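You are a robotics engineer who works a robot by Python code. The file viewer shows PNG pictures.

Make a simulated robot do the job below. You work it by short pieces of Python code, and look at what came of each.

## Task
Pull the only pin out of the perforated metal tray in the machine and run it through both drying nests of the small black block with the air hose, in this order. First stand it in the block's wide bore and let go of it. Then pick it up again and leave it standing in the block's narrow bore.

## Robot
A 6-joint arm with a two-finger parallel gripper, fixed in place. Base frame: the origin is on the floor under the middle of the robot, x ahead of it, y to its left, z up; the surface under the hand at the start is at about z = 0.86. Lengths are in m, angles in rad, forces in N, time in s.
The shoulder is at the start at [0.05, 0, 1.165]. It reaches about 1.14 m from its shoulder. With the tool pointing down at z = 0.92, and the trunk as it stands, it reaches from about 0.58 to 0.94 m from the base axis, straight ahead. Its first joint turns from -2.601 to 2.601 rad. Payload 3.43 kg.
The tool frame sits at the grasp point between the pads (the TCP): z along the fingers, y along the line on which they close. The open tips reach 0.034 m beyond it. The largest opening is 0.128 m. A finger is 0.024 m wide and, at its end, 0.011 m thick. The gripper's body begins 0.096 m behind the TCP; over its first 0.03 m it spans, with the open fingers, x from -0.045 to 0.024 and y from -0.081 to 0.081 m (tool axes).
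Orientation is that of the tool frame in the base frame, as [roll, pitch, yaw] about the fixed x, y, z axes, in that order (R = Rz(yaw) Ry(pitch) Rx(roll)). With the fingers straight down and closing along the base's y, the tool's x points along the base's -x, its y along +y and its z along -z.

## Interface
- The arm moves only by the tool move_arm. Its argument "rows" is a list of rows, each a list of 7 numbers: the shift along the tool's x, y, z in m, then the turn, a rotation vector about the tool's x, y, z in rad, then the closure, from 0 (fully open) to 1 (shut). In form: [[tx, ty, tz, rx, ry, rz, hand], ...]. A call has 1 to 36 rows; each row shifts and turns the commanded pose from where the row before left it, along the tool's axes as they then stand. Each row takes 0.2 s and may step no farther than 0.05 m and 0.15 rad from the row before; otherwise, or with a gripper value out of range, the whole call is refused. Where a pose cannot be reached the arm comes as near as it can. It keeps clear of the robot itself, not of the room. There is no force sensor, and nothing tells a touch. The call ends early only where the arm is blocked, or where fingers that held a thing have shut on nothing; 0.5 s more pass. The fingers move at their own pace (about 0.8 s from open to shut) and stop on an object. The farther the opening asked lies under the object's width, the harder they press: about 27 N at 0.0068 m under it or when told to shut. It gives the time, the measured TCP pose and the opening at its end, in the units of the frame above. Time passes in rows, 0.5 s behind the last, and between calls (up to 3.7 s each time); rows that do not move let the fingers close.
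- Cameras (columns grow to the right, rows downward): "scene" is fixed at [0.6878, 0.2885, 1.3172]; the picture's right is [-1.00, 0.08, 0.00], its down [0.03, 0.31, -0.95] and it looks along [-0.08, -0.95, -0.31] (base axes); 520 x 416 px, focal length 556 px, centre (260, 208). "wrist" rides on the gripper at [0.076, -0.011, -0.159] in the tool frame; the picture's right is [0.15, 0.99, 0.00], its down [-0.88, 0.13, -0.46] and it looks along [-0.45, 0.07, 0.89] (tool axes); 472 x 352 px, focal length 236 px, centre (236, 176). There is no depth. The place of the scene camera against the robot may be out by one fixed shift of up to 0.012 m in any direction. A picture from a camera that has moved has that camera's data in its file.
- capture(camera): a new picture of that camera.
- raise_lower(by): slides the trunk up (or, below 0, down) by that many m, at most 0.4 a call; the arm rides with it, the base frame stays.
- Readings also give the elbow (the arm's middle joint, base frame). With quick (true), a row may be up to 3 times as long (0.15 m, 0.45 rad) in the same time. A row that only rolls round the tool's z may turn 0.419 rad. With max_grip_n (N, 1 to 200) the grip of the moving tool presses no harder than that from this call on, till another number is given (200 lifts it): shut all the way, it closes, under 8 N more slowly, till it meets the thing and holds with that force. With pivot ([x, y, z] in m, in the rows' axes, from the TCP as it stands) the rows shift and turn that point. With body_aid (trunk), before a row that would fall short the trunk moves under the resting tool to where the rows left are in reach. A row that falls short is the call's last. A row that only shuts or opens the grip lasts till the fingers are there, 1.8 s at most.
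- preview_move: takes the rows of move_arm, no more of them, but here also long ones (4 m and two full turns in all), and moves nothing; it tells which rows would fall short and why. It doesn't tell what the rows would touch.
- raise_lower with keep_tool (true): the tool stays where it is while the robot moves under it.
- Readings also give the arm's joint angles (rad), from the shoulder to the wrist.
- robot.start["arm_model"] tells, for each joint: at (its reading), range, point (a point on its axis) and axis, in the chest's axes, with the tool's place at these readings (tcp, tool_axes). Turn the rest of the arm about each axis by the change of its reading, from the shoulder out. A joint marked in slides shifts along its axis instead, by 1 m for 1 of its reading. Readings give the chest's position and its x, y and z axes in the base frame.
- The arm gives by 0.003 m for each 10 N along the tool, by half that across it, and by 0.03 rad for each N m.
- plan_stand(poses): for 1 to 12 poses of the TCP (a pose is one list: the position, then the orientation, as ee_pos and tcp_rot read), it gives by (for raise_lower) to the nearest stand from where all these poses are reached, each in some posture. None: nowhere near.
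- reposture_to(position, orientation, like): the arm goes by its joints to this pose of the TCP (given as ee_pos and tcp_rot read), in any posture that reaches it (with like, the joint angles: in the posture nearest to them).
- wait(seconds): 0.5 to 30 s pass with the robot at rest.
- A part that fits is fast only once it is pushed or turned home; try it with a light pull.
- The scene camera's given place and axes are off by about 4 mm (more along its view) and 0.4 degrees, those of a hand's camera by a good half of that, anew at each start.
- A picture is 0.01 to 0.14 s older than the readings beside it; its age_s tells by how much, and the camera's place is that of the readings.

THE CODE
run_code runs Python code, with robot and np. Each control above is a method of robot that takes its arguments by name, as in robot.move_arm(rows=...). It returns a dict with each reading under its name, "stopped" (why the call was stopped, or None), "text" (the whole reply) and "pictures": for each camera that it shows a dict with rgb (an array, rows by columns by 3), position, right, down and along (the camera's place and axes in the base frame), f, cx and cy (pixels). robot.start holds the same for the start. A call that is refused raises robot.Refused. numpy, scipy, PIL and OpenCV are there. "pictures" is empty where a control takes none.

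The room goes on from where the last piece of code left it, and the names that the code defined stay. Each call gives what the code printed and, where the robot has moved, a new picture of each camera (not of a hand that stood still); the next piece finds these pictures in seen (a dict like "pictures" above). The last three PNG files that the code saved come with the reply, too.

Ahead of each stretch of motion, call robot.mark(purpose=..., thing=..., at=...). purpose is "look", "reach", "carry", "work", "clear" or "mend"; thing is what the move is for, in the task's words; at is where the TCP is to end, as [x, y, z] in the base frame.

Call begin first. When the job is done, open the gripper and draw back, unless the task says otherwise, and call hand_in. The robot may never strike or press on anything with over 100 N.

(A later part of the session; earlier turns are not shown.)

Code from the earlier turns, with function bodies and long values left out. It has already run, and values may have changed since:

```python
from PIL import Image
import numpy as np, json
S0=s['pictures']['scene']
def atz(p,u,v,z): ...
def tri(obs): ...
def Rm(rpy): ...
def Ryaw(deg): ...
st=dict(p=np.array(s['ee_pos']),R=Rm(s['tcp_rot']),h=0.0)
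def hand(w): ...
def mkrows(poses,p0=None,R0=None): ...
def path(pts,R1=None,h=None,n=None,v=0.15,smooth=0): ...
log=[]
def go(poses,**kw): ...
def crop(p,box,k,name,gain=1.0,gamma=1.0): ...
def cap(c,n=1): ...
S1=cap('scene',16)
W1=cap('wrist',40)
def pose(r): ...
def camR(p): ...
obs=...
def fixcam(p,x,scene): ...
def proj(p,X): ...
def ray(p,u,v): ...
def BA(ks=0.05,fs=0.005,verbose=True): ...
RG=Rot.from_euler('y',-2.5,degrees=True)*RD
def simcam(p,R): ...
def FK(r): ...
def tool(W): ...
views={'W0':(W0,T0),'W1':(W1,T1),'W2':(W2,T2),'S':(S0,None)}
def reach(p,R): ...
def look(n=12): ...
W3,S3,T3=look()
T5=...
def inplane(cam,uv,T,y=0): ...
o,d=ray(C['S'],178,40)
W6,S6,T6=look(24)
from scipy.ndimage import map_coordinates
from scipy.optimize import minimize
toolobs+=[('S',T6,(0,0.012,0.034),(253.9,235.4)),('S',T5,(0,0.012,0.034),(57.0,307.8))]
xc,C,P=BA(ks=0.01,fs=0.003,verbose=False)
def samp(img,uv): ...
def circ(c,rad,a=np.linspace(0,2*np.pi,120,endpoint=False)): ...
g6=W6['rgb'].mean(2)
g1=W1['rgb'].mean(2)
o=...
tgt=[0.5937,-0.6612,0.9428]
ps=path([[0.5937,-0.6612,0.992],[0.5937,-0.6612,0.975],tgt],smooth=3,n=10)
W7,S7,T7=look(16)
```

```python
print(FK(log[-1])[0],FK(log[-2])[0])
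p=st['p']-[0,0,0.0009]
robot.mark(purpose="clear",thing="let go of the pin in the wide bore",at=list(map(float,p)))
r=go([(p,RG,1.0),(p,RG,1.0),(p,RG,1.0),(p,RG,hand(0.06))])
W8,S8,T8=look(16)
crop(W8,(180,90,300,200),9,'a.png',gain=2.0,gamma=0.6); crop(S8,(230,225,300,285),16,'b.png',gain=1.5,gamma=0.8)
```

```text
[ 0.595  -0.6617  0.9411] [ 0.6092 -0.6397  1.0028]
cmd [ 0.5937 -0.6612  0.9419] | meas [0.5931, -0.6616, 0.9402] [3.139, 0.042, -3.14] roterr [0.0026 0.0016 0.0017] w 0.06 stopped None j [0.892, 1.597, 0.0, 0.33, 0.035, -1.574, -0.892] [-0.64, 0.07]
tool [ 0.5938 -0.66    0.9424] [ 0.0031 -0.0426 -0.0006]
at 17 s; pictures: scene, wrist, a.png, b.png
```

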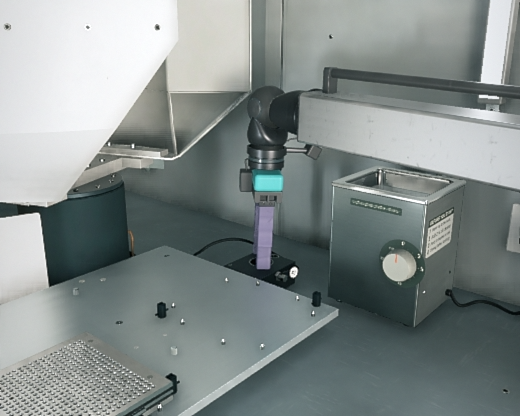

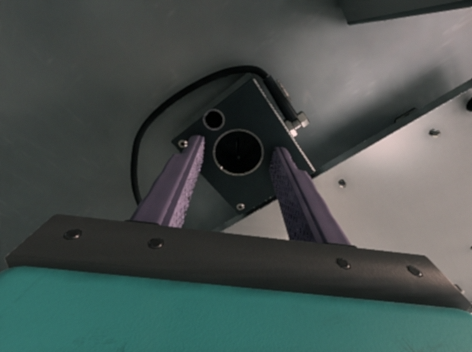

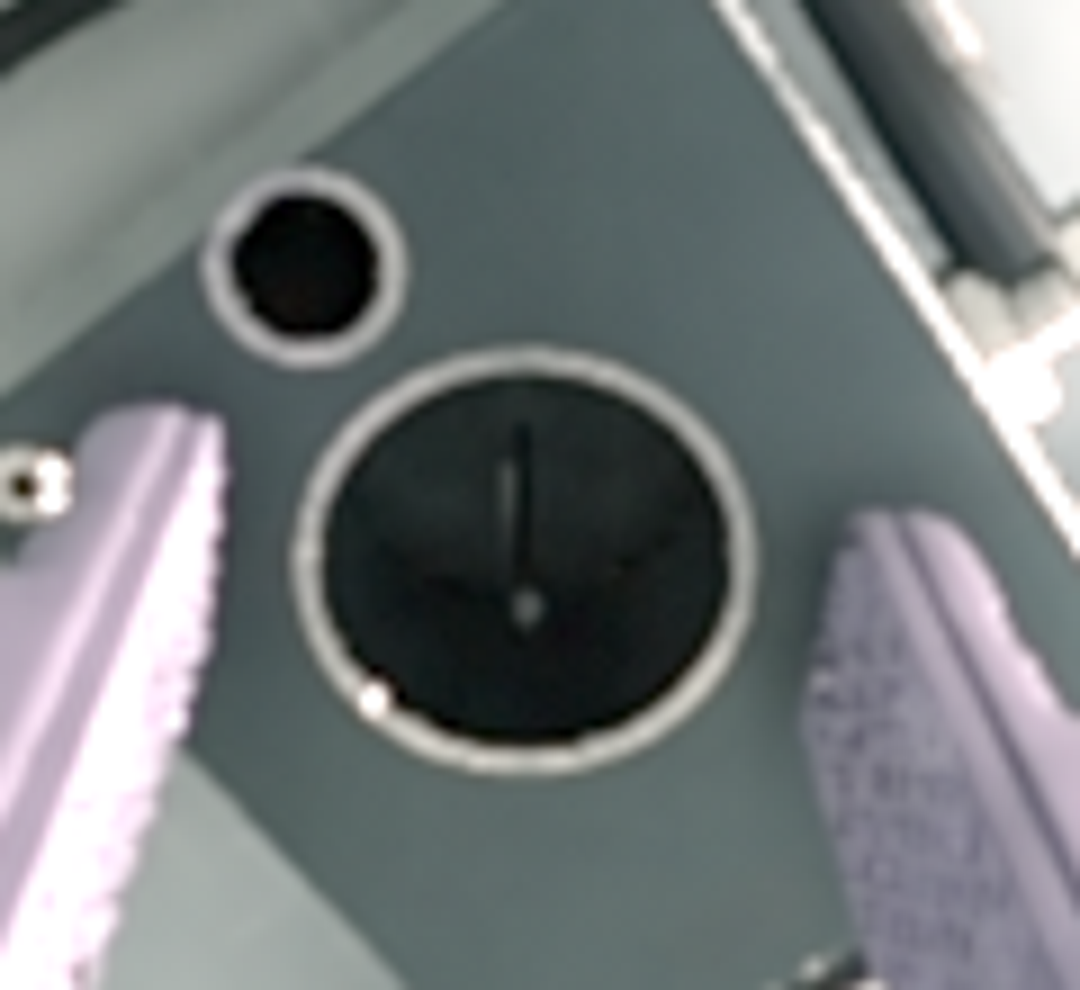

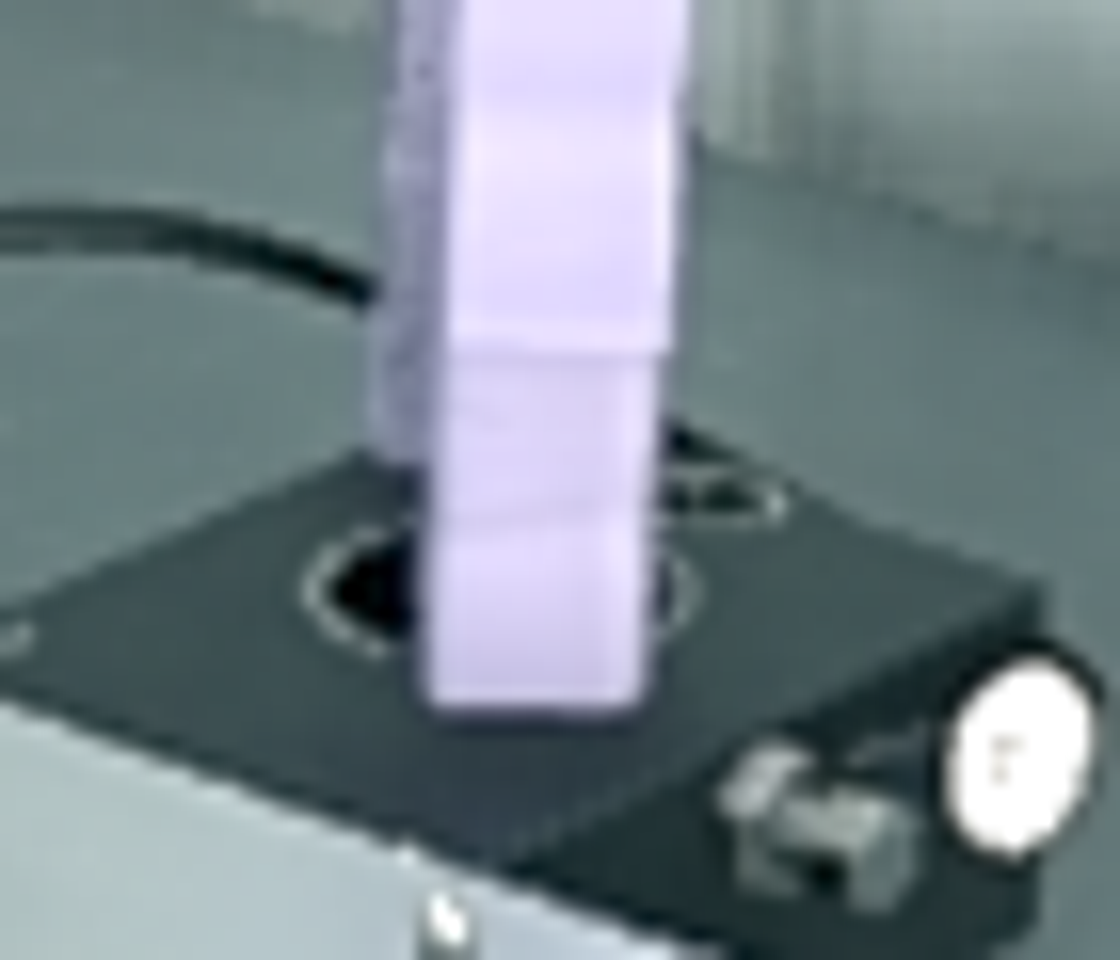

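```python
r=robot.wait(seconds=2.0); print(r['text'])
W9,S9,T9=look(48)
crop(W9,(218,128,258,172),24,'a.png',gain=9)
crop(W3,(218,128,258,172),24,'b.png')
c9=fixcam(W9,xc,False)
for z in (0.017,0.020,0.023,0.026,0.029,0.034,0.072,0.075,0.078): print(z,proj(c9,T9[0]+T9[1].apply([-0.0002+(z-0.017)*0.04,0,z])))
print(np.round(W9['rgb'].mean(2)[133:166,232:245],1))
```

```text
clock: 19.0
ee_pos: [0.5931, -0.6616, 0.9402]
tcp_rot: [3.139, 0.042, -3.14]
gripper_width: 0.06
joint angles: [0.892, 1.597, 0.0, 0.33, 0.035, -1.574, -0.892]
elbow: [0.5213, -0.5842, 1.1849]
trunk travel left (down, up): [-0.64, 0.07]
chest position: [-0.0001, 0.0001, 1.1645]
chest axes: [[1.0, 0.0, 0.0001], [0.0, 1.0, 0.0], [-0.0001, 0.0, 1.0]]
tool [ 0.5938 -0.66    0.9424] [ 0.0031 -0.0426 -0.0006]
0.017 [237.9776 163.2496]
0.02 [237.9863 161.6271]
0.023 [237.9947 160.048 ]
0.026 [238.003  158.5105]
0.029 [238.011  157.0131]
0.034 [238.0238 154.6023]
0.072 [238.1063 139.162 ]
0.075 [238.1119 138.1239]
0.078 [238.1173 137.1081]
[[ 3.5  3.9  4.3  5.   6.4  6.6  6.2  5.3  4.7  4.5  4.3  3.8  3.4]
 [ 4.8  5.1  5.3  5.7  6.4  6.6  6.4  6.3  6.1  5.6  5.4  5.2  5. ]
 [ 5.1  5.2  5.4  5.6  6.3  6.5  6.7  6.6  6.4  5.8  5.4  5.3  5.3]
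 [ 5.2  5.5  5.6  6.   6.3  6.   5.8  6.3  6.2  5.6  5.2  5.5  5.4]
 [ 5.3  5.2  5.2  5.7  5.8  3.5  2.9  5.3  5.7  5.   5.   5.4  5.3]
 [ 5.4  5.   4.9  5.1  4.8  2.4  1.5  4.3  5.2  4.9  5.   5.1  5.1]
 [ 5.2  4.7  4.4  4.7  4.4  2.1  1.6  4.2  4.9  4.8  4.8  4.8  4.7]
 [ 5.   4.8  4.2  4.8  4.8  2.3  1.9  4.7  5.1  4.8  4.7  4.7  4.7]
 [ 4.8  4.7  4.4  6.7  9.2  3.8  1.6  4.5  5.4  4.9  5.   4.9  4.7]
 [ 4.8  5.   4.7  8.6 14.7  5.7  1.5  4.7  5.5  5.4  5.1  4.8  4.7]
 [ 4.9  4.9  4.6  9.  15.4  6.2  1.6  4.9  5.8  5.4  5.2  5.3  4.9]
 [ 5.4  5.   4.3  8.4 14.5  5.6  1.3  4.7  5.6  5.3  5.3  5.3  4.9]
 [ 5.5  5.4  4.8  8.1 13.8  5.2  1.4  4.6  5.2  4.7  4.7  4.7  5. ]
 [ 5.3  5.3  5.   8.  12.4  4.5  1.5  4.5  5.   4.6  4.5  4.7  4.7]
 [ 5.4  5.   4.7  6.8 10.5  3.6  1.4  4.2  4.6  4.2  4.2  4.4  4.6]
 [ 4.7  4.7  4.5  6.   8.4  2.9  1.5  3.8  4.1  3.7  3.9  3.9  3.9]
 [ 4.5  4.3  3.7  5.   6.8  2.4  1.2  3.8  4.1  3.6  3.5  3.5  3.8]
 [ 3.9  3.9  4.   4.8  5.8  1.9  1.4  4.   4.3  3.5  3.4  3.5  3.7]
 [ 3.6  3.7  3.8  4.5  4.7  1.9  1.7  3.5  3.8  3.7  3.5  3.5  3.3]
 [ 3.1  3.2  3.5  4.1  4.2  2.   1.7  1.8  2.7  3.1  3.3  3.2  3. ]
 [ 2.9  2.7  3.   3.3  3.5  1.8  1.8  1.2  2.2  3.1  2.9  3.   2.9]
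 [ 2.3  2.3  2.3  2.6  2.8  2.   2.4  1.2  1.6  2.2  2.5  2.7  2.6]
 [ 1.6  1.8  1.6  1.9  3.1  5.   7.4  4.6  1.8  1.5  1.7  2.   1.8]
 [ 1.   1.2  1.2  1.3  4.1 11.7 17.6 13.9  3.9  0.8  0.9  1.1  1.3]
 [ 1.7  1.6  1.6  1.5  4.3 13.7 20.7 17.4  5.5  1.1  1.4  1.5  1.7]
 [ 1.9  1.9  1.8  1.9  3.3 10.6 16.2 11.4  3.3  1.3  1.6  1.7  1.7]
 [ 1.9  1.8  1.7  1.7  1.8  4.4  7.1  3.9  1.6  1.2  1.5  1.5  1.6]
 [ 1.7  1.8  1.8  1.7  1.5  2.   2.8  2.2  1.5  1.4  1.2  1.4  1.4]
 [ 1.7  1.7  1.8  1.6  1.6  1.4  1.8  1.8  1.6  1.5  1.4  1.4  1.6]
 [ 1.8  1.9  1.9  1.8  1.9  2.   1.9  1.8  1.8  1.8  1.6  1.9  1.6]
 [ 1.8  1.8  1.8  1.9  1.9  2.   1.9  1.9  1.8  1.7  1.9  1.8  1.8]
 [ 1.7  1.7  1.8  1.8  1.9  2.   1.8  1.9  1.7  1.9  1.8  1.9  1.9]
 [ 1.7  1.7  2.   1.9  2.1  2.1  1.8  1.8  1.6  1.8  1.8  1.8  1.6]]
at 19 s; pictures: scene, wrist, a.png, b.png
```

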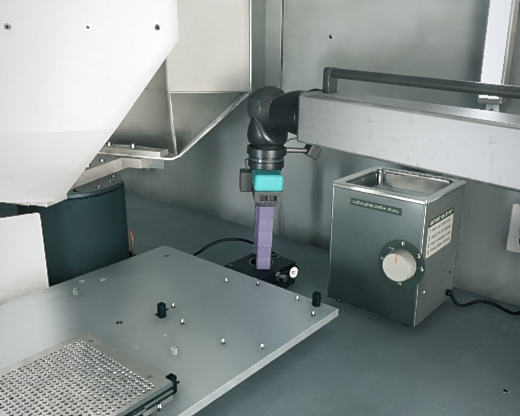

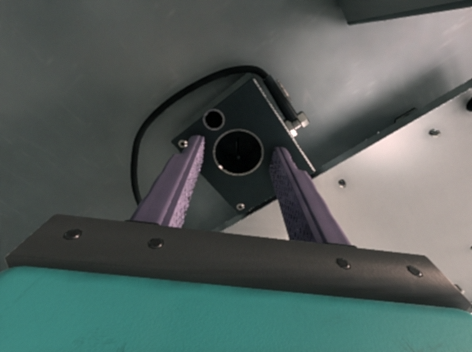

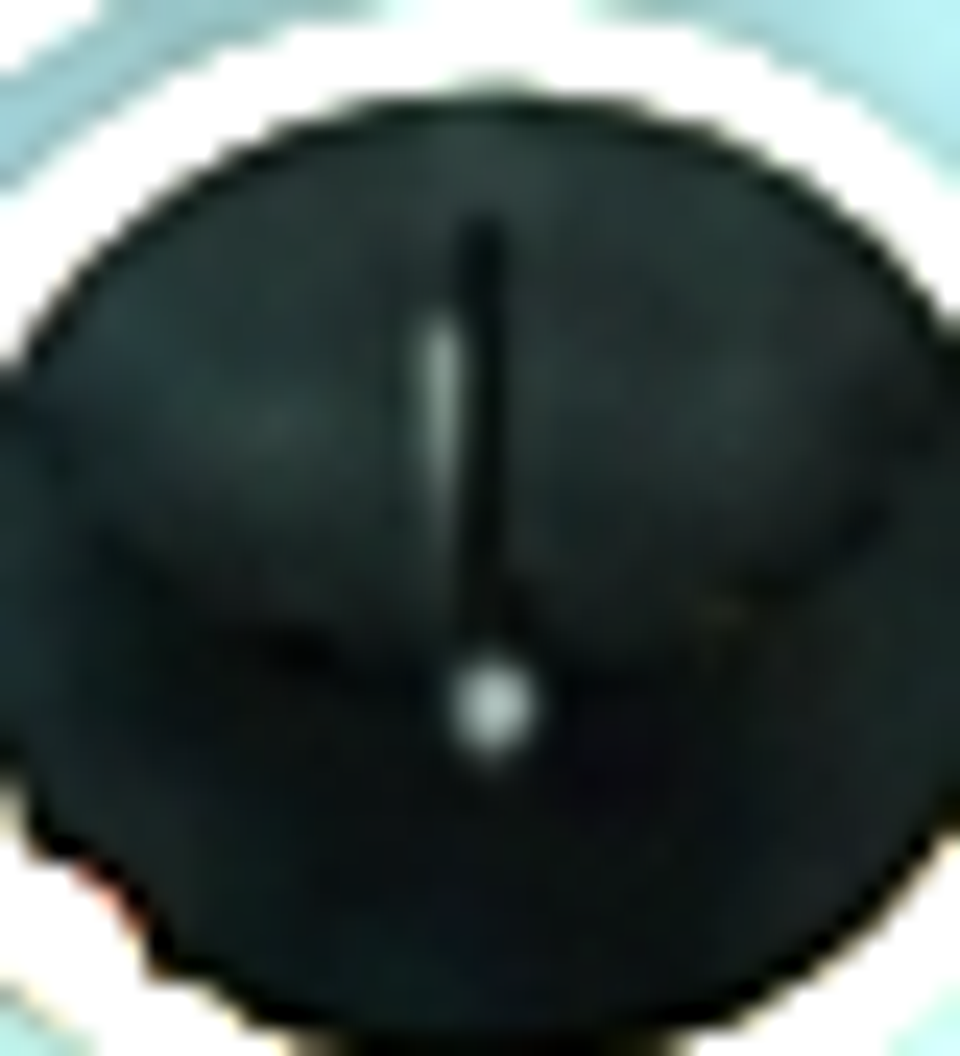

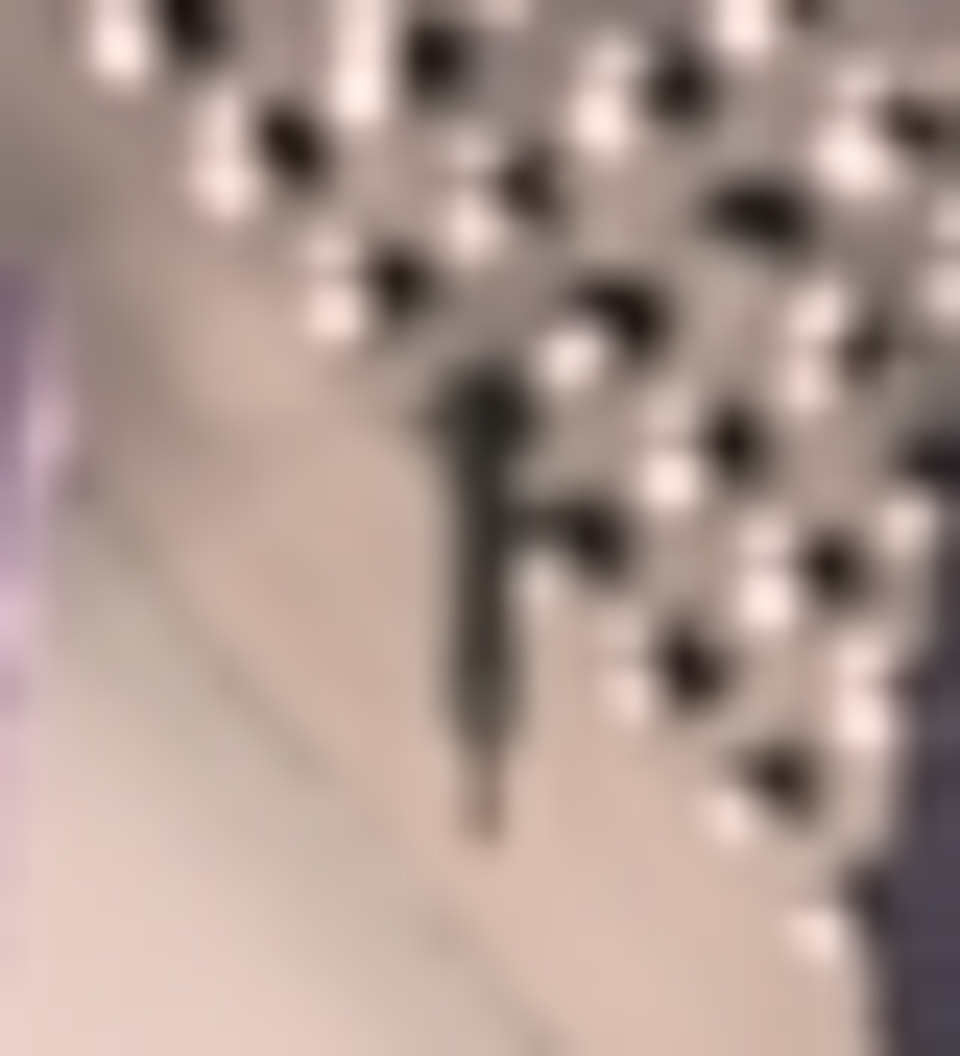

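```python
from PIL import ImageDraw
g9=W9['rgb'].mean(2)
views['W9']=(W9,T9); C['W9']=c9
ring={}
for n,r0 in(('wide',0.0215),('narrow',0.0081)):
    f=lambda x:-np.minimum(samp(g9,proj(c9,circ(np.r_[x[:2]/1000,0.905],x[2]/1000))),110).mean()
    x0=np.r_[P[n][:2],r0]*1000
    o=minimize(f,x0,method='Nelder-Mead',options=dict(initial_simplex=np.vstack([x0,x0+np.eye(3)*0.5]))); print(n,o.x); ring[n]=np.r_[o.x[:2]/1000,0.905]
out=Image.new('RGB',(1600,800))
for i,(W,c,cn) in enumerate(((W6,C['W6'],atz(C['W6'],199.6,83.9,0.905)),(W9,c9,ring['narrow']))):
    u,v=np.round(proj(c,cn)).astype(int)
    a=np.clip(W['rgb'][v-10:v+10,u-10:u+10]/(8 if i==0 else 4),0,1)**0.7*255
    im=Image.fromarray(a.astype(np.uint8)).resize((800,800),Image.BICUBIC); dr=ImageDraw.Draw(im)
    for dep,col in((0.02,'red'),(0.03,'lime'),(0.04,'blue')):
        q=(proj(c,circ(cn-[0,0,dep],0.0065))-[u-10,v-10])*40
        for x,y in q[::3]: dr.ellipse((x-2,y-2,x+2,y+2),fill=col)
    out.paste(im,(800*i,0))
out.save('a.png')
print(np.round(S9['rgb'].mean(2)[265:274,258:270].mean(1),1), proj(C['S'],T9[0]+T9[1].apply([0,0.041,0.034])),proj(C['S'],ring['wide']))
```

```text
wide [ 595.2196 -659.4555   21.6012]
narrow [ 568.3957 -683.8992    8.1921]
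[137.2 134.3 131.5 126.4  51.7  22.6  26.9  27.2  27.1] [263.0583 268.9702] [261.186  261.8002]
at 19 s; pictures: a.png
```

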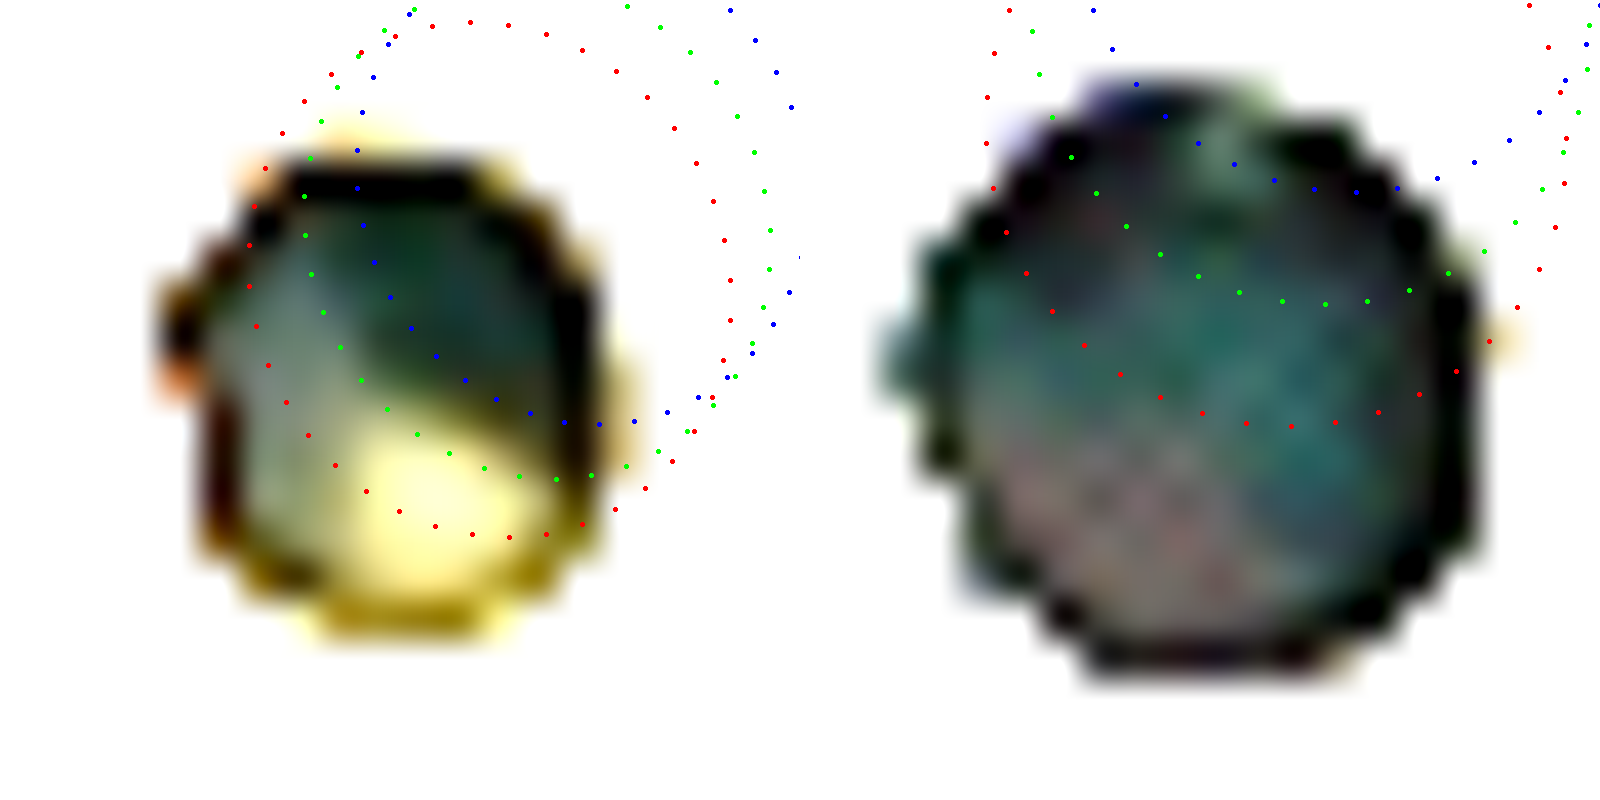

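```python
p=st['p']+[0,0.0003,-0.0018]
robot.mark(purpose="reach",thing="pin standing in the wide bore",at=list(map(float,p)))
r=go([(p,RG,hand(0.03)),(p,RG,1.0)])
W10,S10,T10=look(12)
crop(W10,(200,105,280,185),10,'c.png',gain=3.0,gamma=0.6)
if r['gripper_width']>0.0012 and not r['stopped']:
    tgt=np.array([0.5937-0.0268+0.0003,-0.6612-0.0243+0.0003,0.990])
    ps=path([p+[0,0,0.040],p+[0,0,0.054],tgt+[0.004,0.0036,0.003],tgt],smooth=3,n=11)
    print(np.array([q[0] for q in ps]))
    robot.mark(purpose="carry",thing="pin to the block's narrow bore",at=list(map(float,tgt)))
    r=go(ps)
    W11,S11,T11=look(24)
    crop(W11,(200,105,280,185),12,'a.png',gain=2.0,gamma=0.6); crop(S11,(240,215,310,275),16,'b.png',gain=1.5,gamma=0.8)
```

```text
cmd [ 0.5937 -0.6609  0.9401] | meas [0.5938, -0.6607, 0.9405] [3.141, 0.042, -3.14] roterr [0.0006 0.0016 0.0016] w 0.0018 stopped None j [0.892, 1.595, 0.0, 0.33, 0.033, -1.569, -0.892] [-0.64, 0.07]
tool [ 0.5937 -0.66    0.9405] [-0.0003 -0.0435  0.0011]
[[ 0.5937 -0.6609  0.9421]
 [ 0.5937 -0.6609  0.9477]
 [ 0.5937 -0.6609  0.9559]
 [ 0.5937 -0.6609  0.9662]
 [ 0.5937 -0.6609  0.9776]
 [ 0.5934 -0.6612  0.9893]
 [ 0.586  -0.668   0.9935]
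 [ 0.5785 -0.6749  0.9933]
 [ 0.5724 -0.6805  0.9926]
 [ 0.5685 -0.684   0.991 ]
 [ 0.5672 -0.6852  0.99  ]]
cmd [ 0.5672 -0.6852  0.99  ] | meas [0.5665, -0.6855, 0.9901] [3.141, 0.042, -3.14] roterr [0.0006 0.0016 0.0016] w 0.0018 stopped None j [0.934, 1.655, 0.0, 0.335, 0.035, -1.63, -0.932] [-0.64, 0.07]
tool [ 0.5668 -0.6854  0.9893] [ 0.0009 -0.0444  0.0005]
at 23 s; pictures: scene, wrist, c.png, a.png, b.png
```

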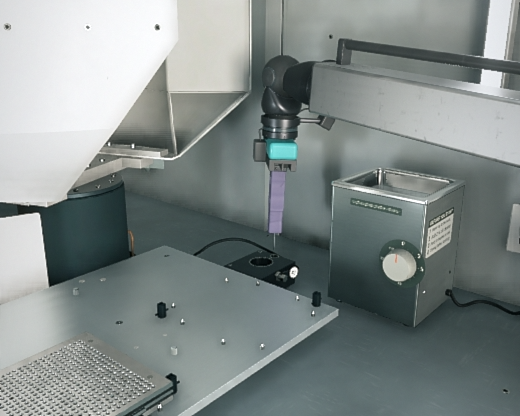

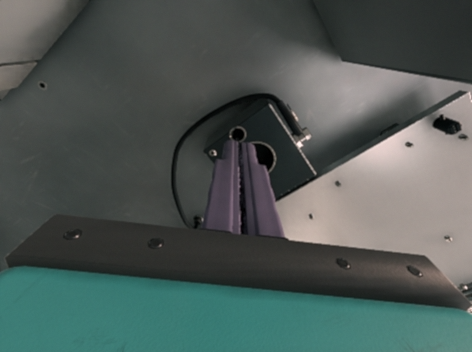

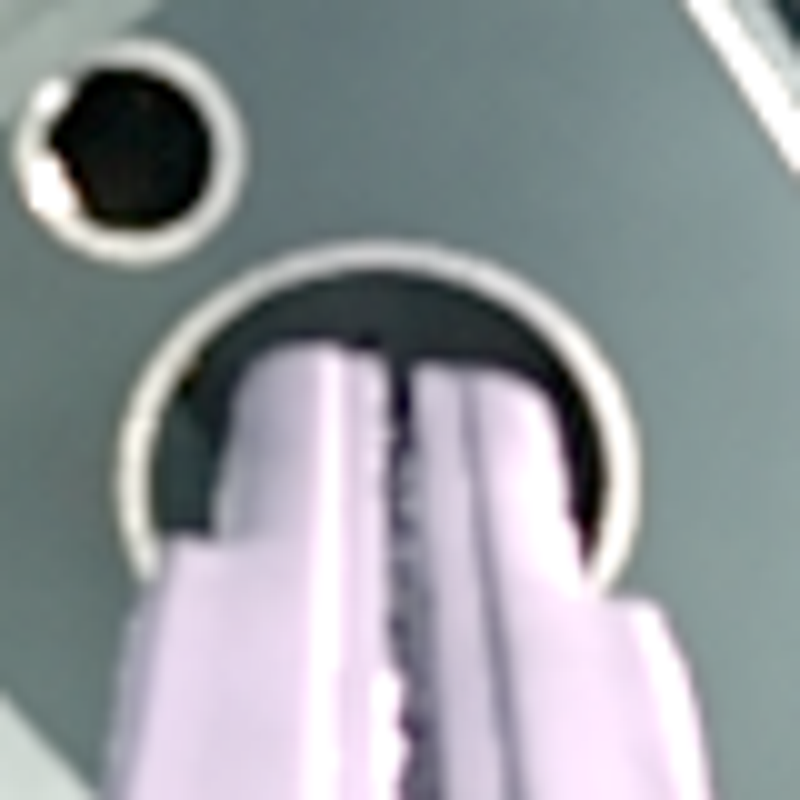

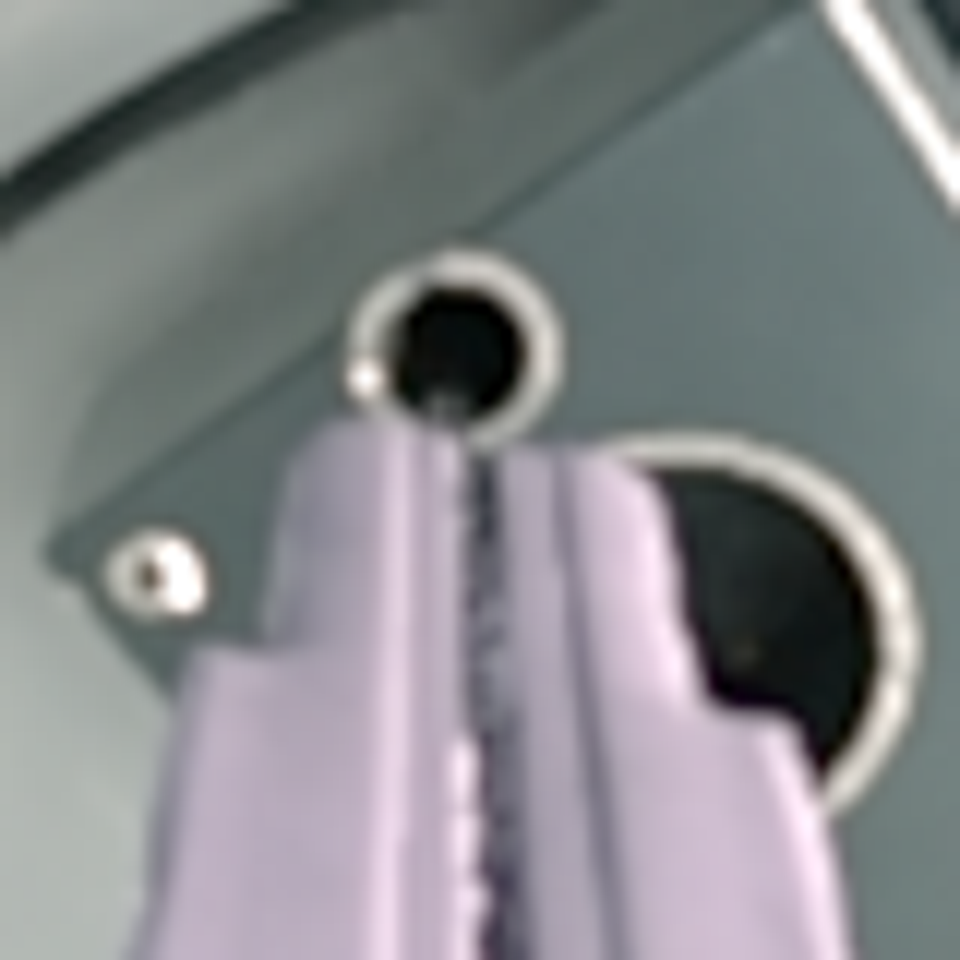

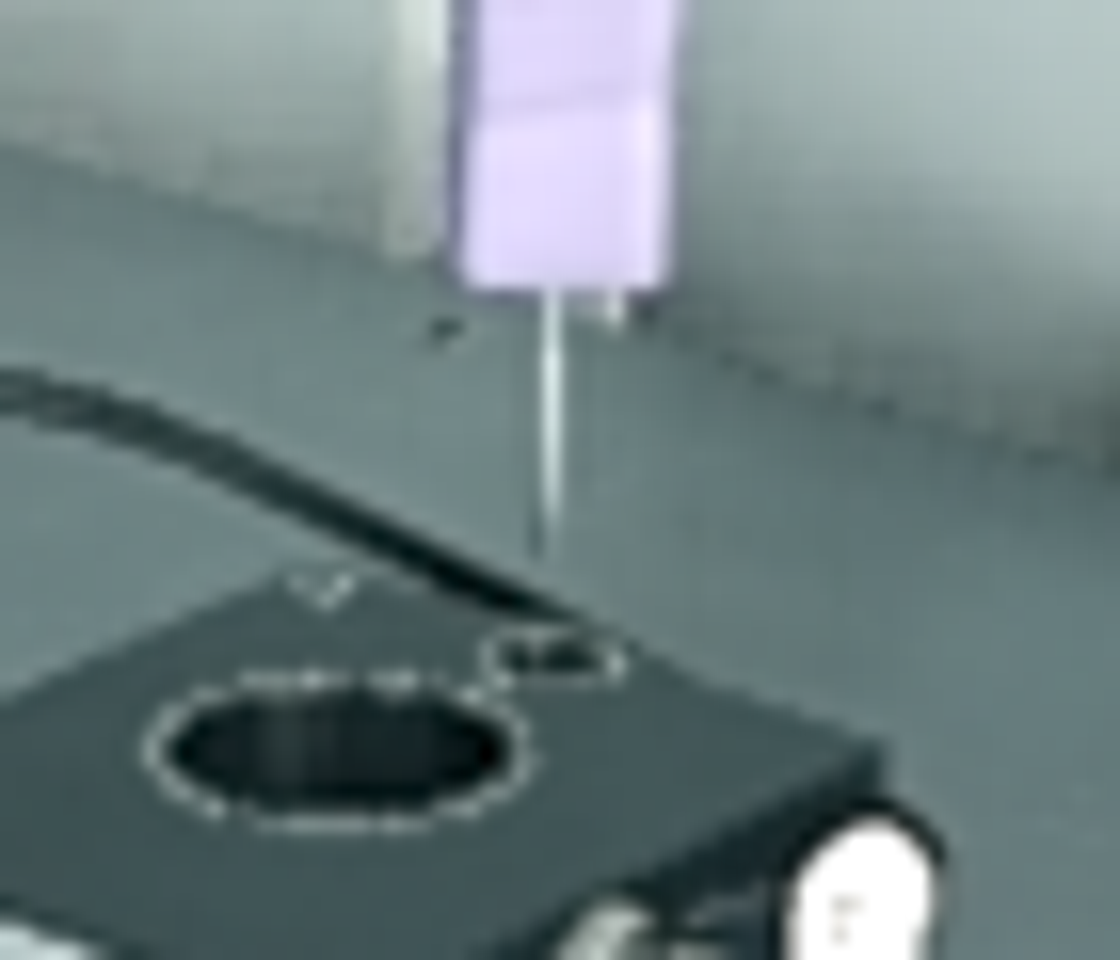

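```python
tgt=np.array([st['p'][0]-0.0004,st['p'][1]+0.0004,0.9410])
ps=path([tgt],n=9)
robot.mark(purpose="carry",thing="pin into the block's narrow bore",at=list(map(float,tgt)))
r=go(ps)
W12,S12,T12=look(16)
crop(W12,(190,105,300,205),9,'a.png',gain=2.0,gamma=0.6); crop(S12,(240,225,310,285),16,'b.png',gain=1.5,gamma=0.8)
```

```text
cmd [ 0.5668 -0.6848  0.941 ] | meas [0.5668, -0.6843, 0.941] [3.141, 0.042, -3.14] roterr [0.0006 0.0016 0.0016] w 0.0018 stopped None j [0.934, 1.597, 0.0, 0.333, 0.035, -1.573, -0.934] [-0.64, 0.07]
tool [ 0.5669 -0.6843  0.9418] [ 0.0024 -0.0435 -0.0002]
at 25 s; pictures: scene, wrist, a.png, b.png
```

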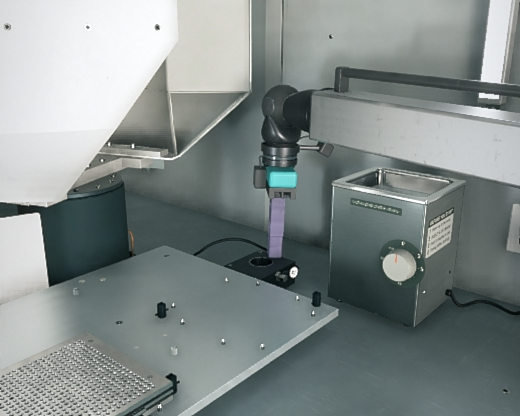

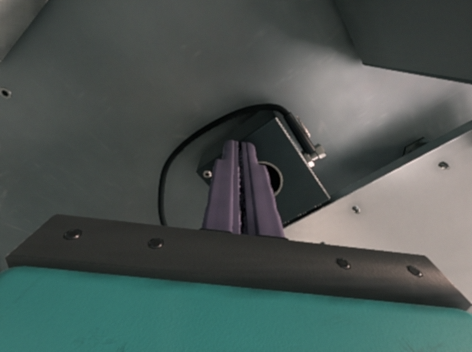

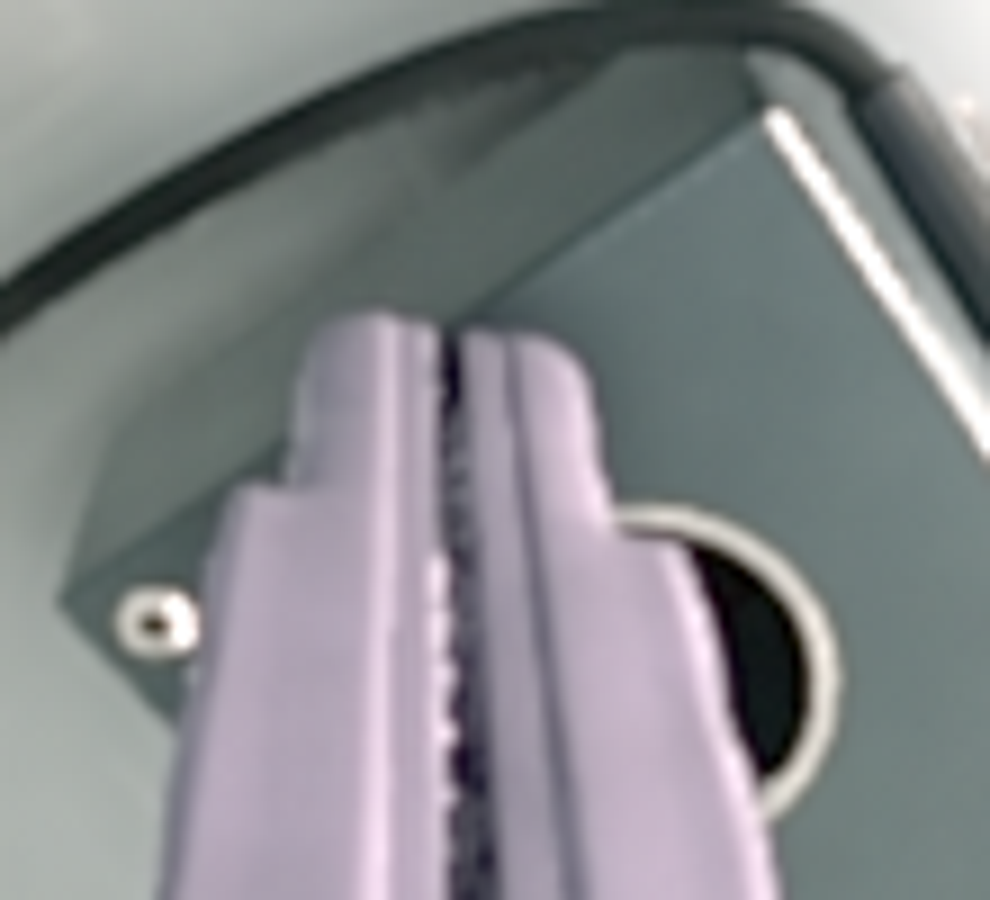

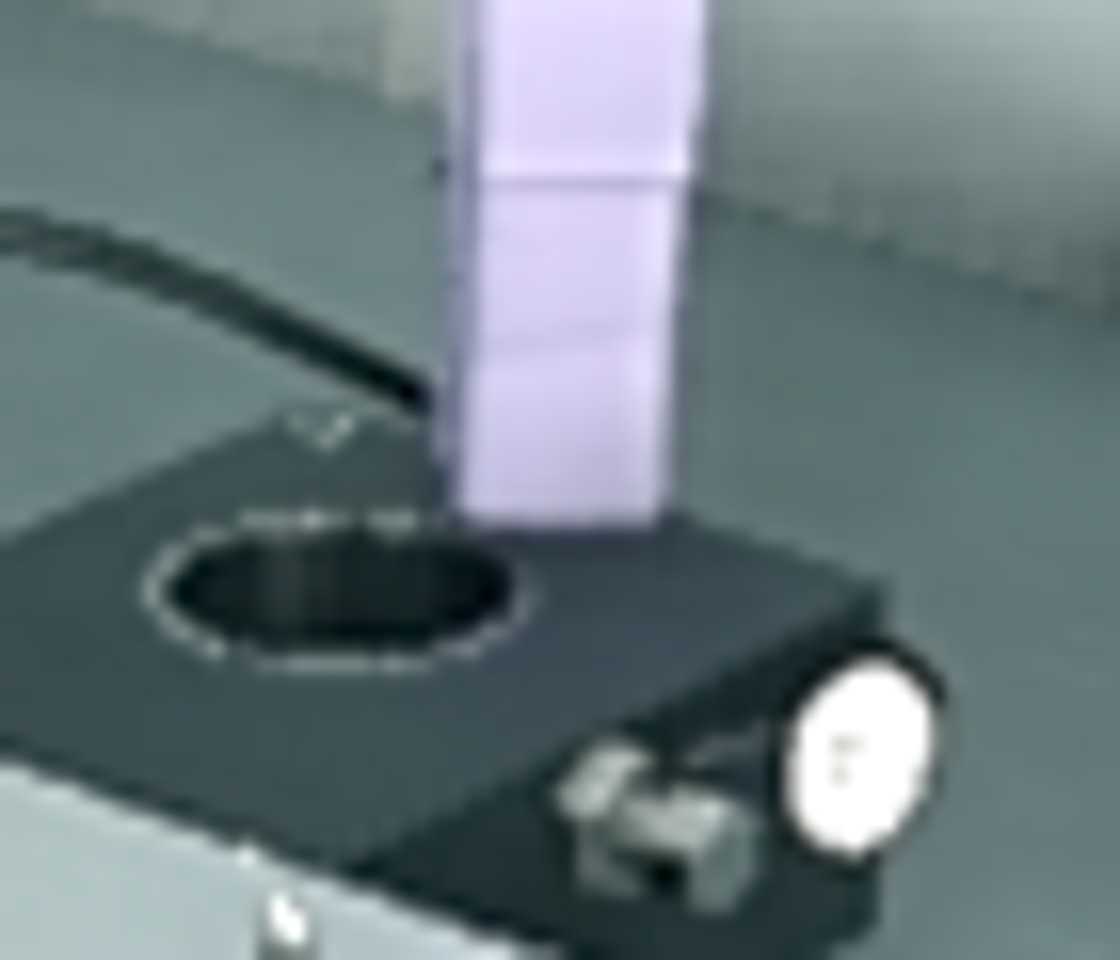

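```python
p=st['p'].copy(); tgt=np.array([p[0],p[1]+0.035,1.045])
robot.mark(purpose="clear",thing="pin standing in the narrow bore",at=list(map(float,tgt)))
ps=[(p,RG,hand(0.045))]+path([p+[0,0,0.06],tgt],h=hand(0.045),smooth=3,n=7)
r=go(ps)
W13,S13,T13=look(32)
crop(W13,(165,70,265,160),10,'a.png',gain=2.0,gamma=0.6); crop(S13,(240,225,310,285),16,'b.png',gain=1.5,gamma=0.8)
```

```text
cmd [ 0.5668 -0.6498  1.045 ] | meas [0.5683, -0.6495, 1.0434] [3.141, 0.042, -3.14] roterr [0.0006 0.0016 0.0016] w 0.045 stopped None j [0.908, 1.723, 0.0, 0.314, 0.033, -1.696, -0.902] [-0.64, 0.07]
tool [ 0.5674 -0.6494  1.0441] [ 0.0011 -0.0435  0.0014]
at 27 s; pictures: scene, wrist, a.png, b.png
```

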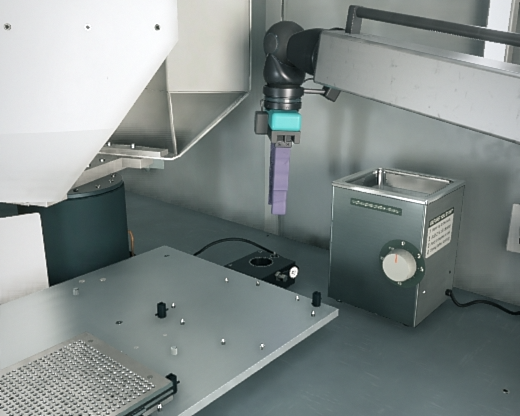

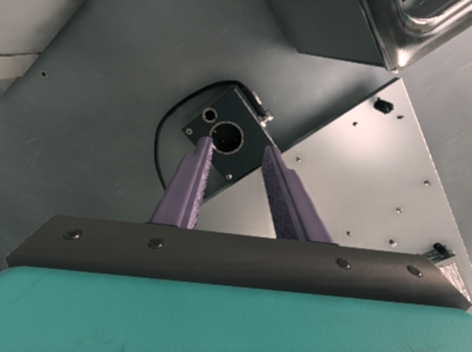

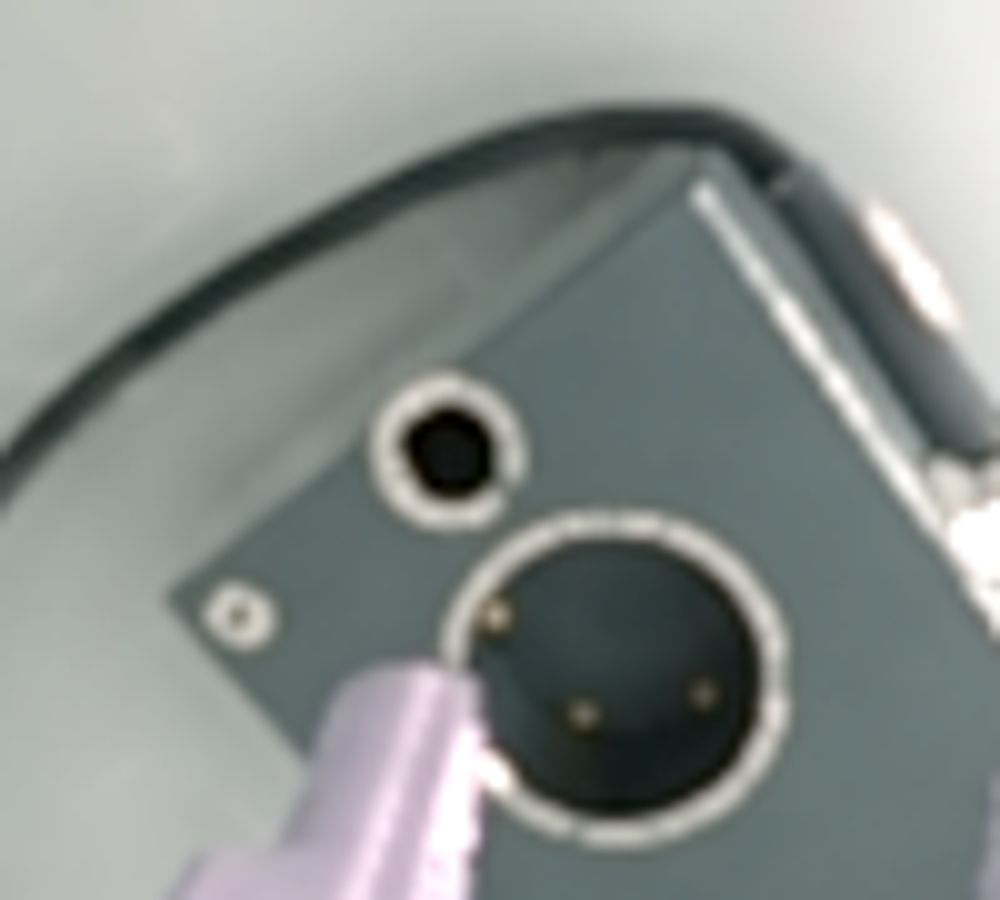

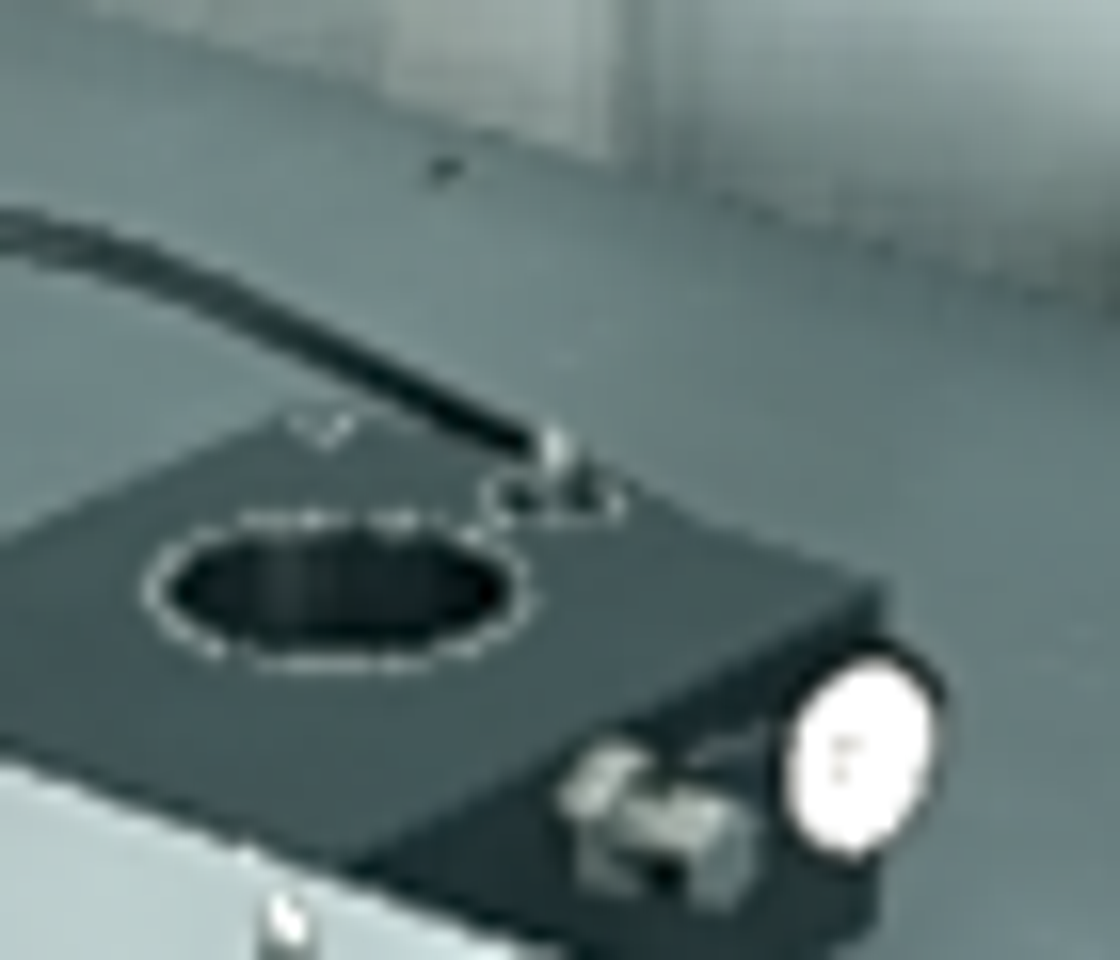

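```python
S14=cap('scene',32); W14=cap('wrist',32)
d=(S14['rgb']-S1['rgb']).mean(2)[238:266,260:290]
Image.fromarray(np.clip(128+(d-np.median(d))*4,0,255).astype(np.uint8)).resize((900,840),Image.BICUBIC).save('a.png')
crop(W14,(198,103,222,127),32,'b.png',gain=10,gamma=0.7)
print([proj(C['S'],ring['narrow']+[0,0,h]) for h in(0,0.008,0.017)])
D=np.abs(S14['rgb']-S0['rgb']).mean(2); Image.fromarray(np.clip(D*4,0,255).astype(np.uint8)).resize((1040,832)).save('c.png')
```

```text
[array([274.2439, 256.2423]), array([274.2782, 252.315 ]), array([274.317, 247.875])]
at 27 s; pictures: a.png, b.png, c.png
```

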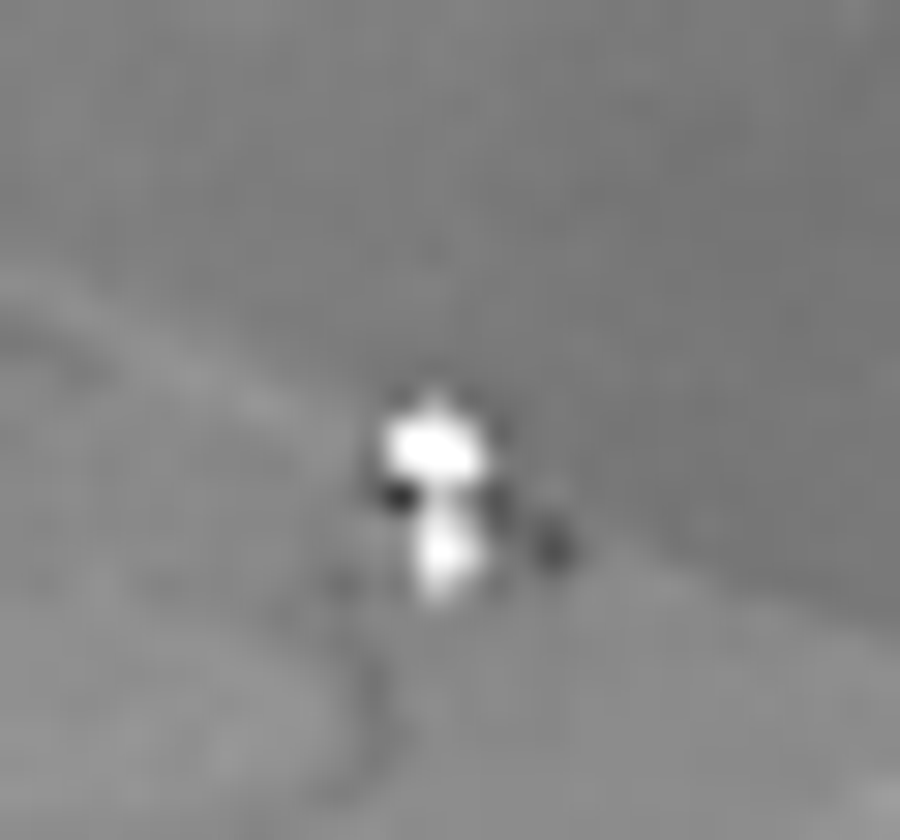

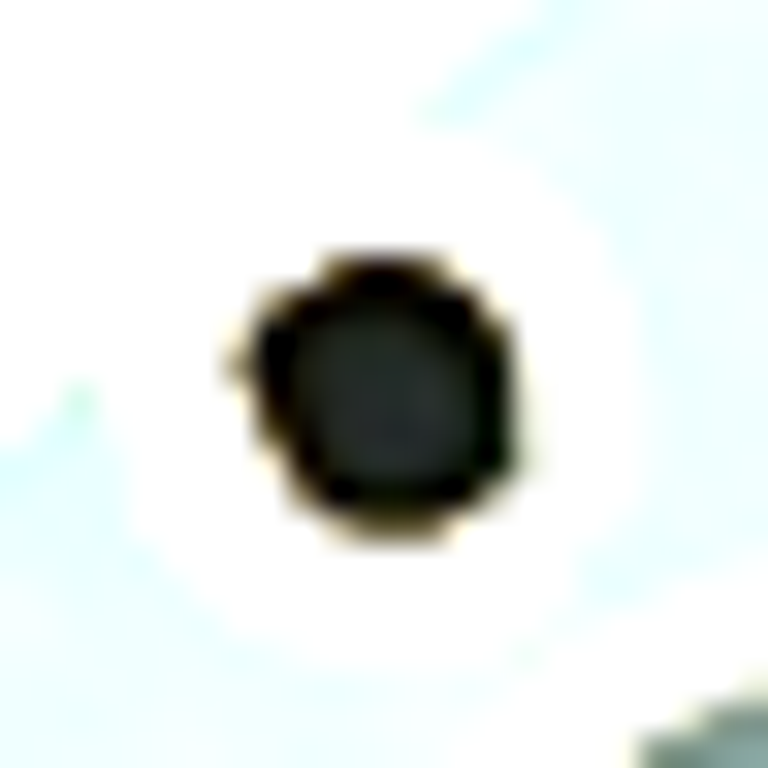

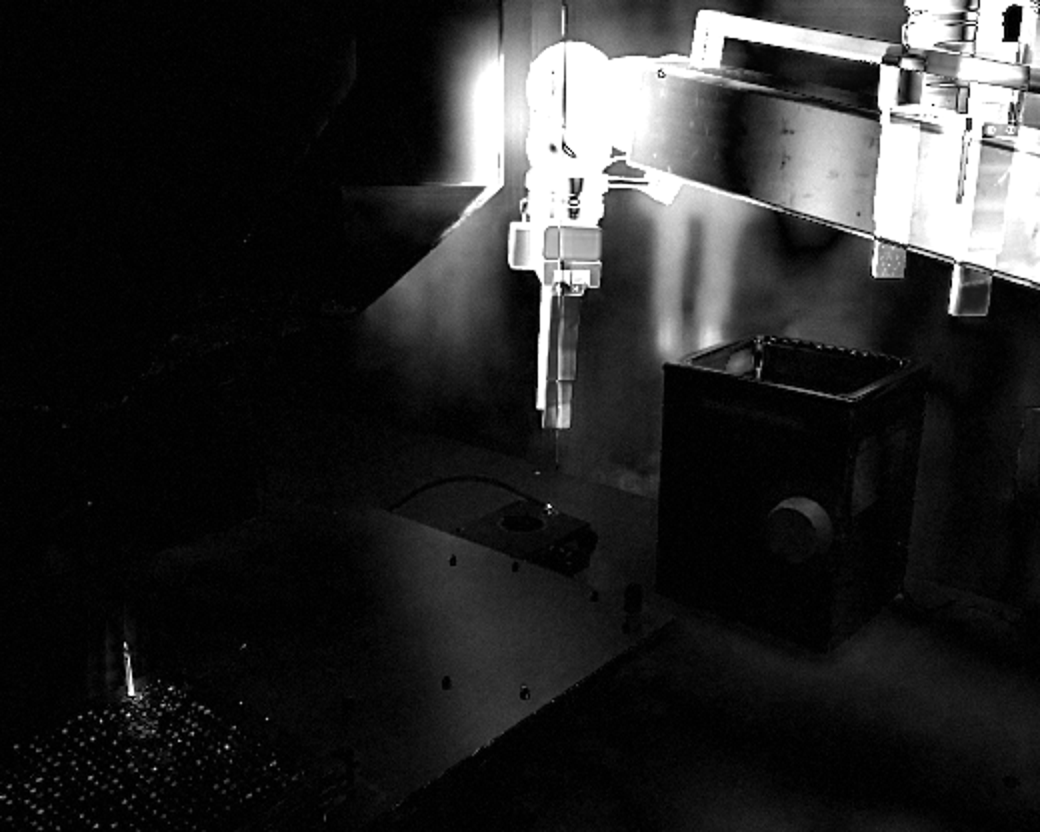

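Request:
hand_in()

```text
Handed in.
```

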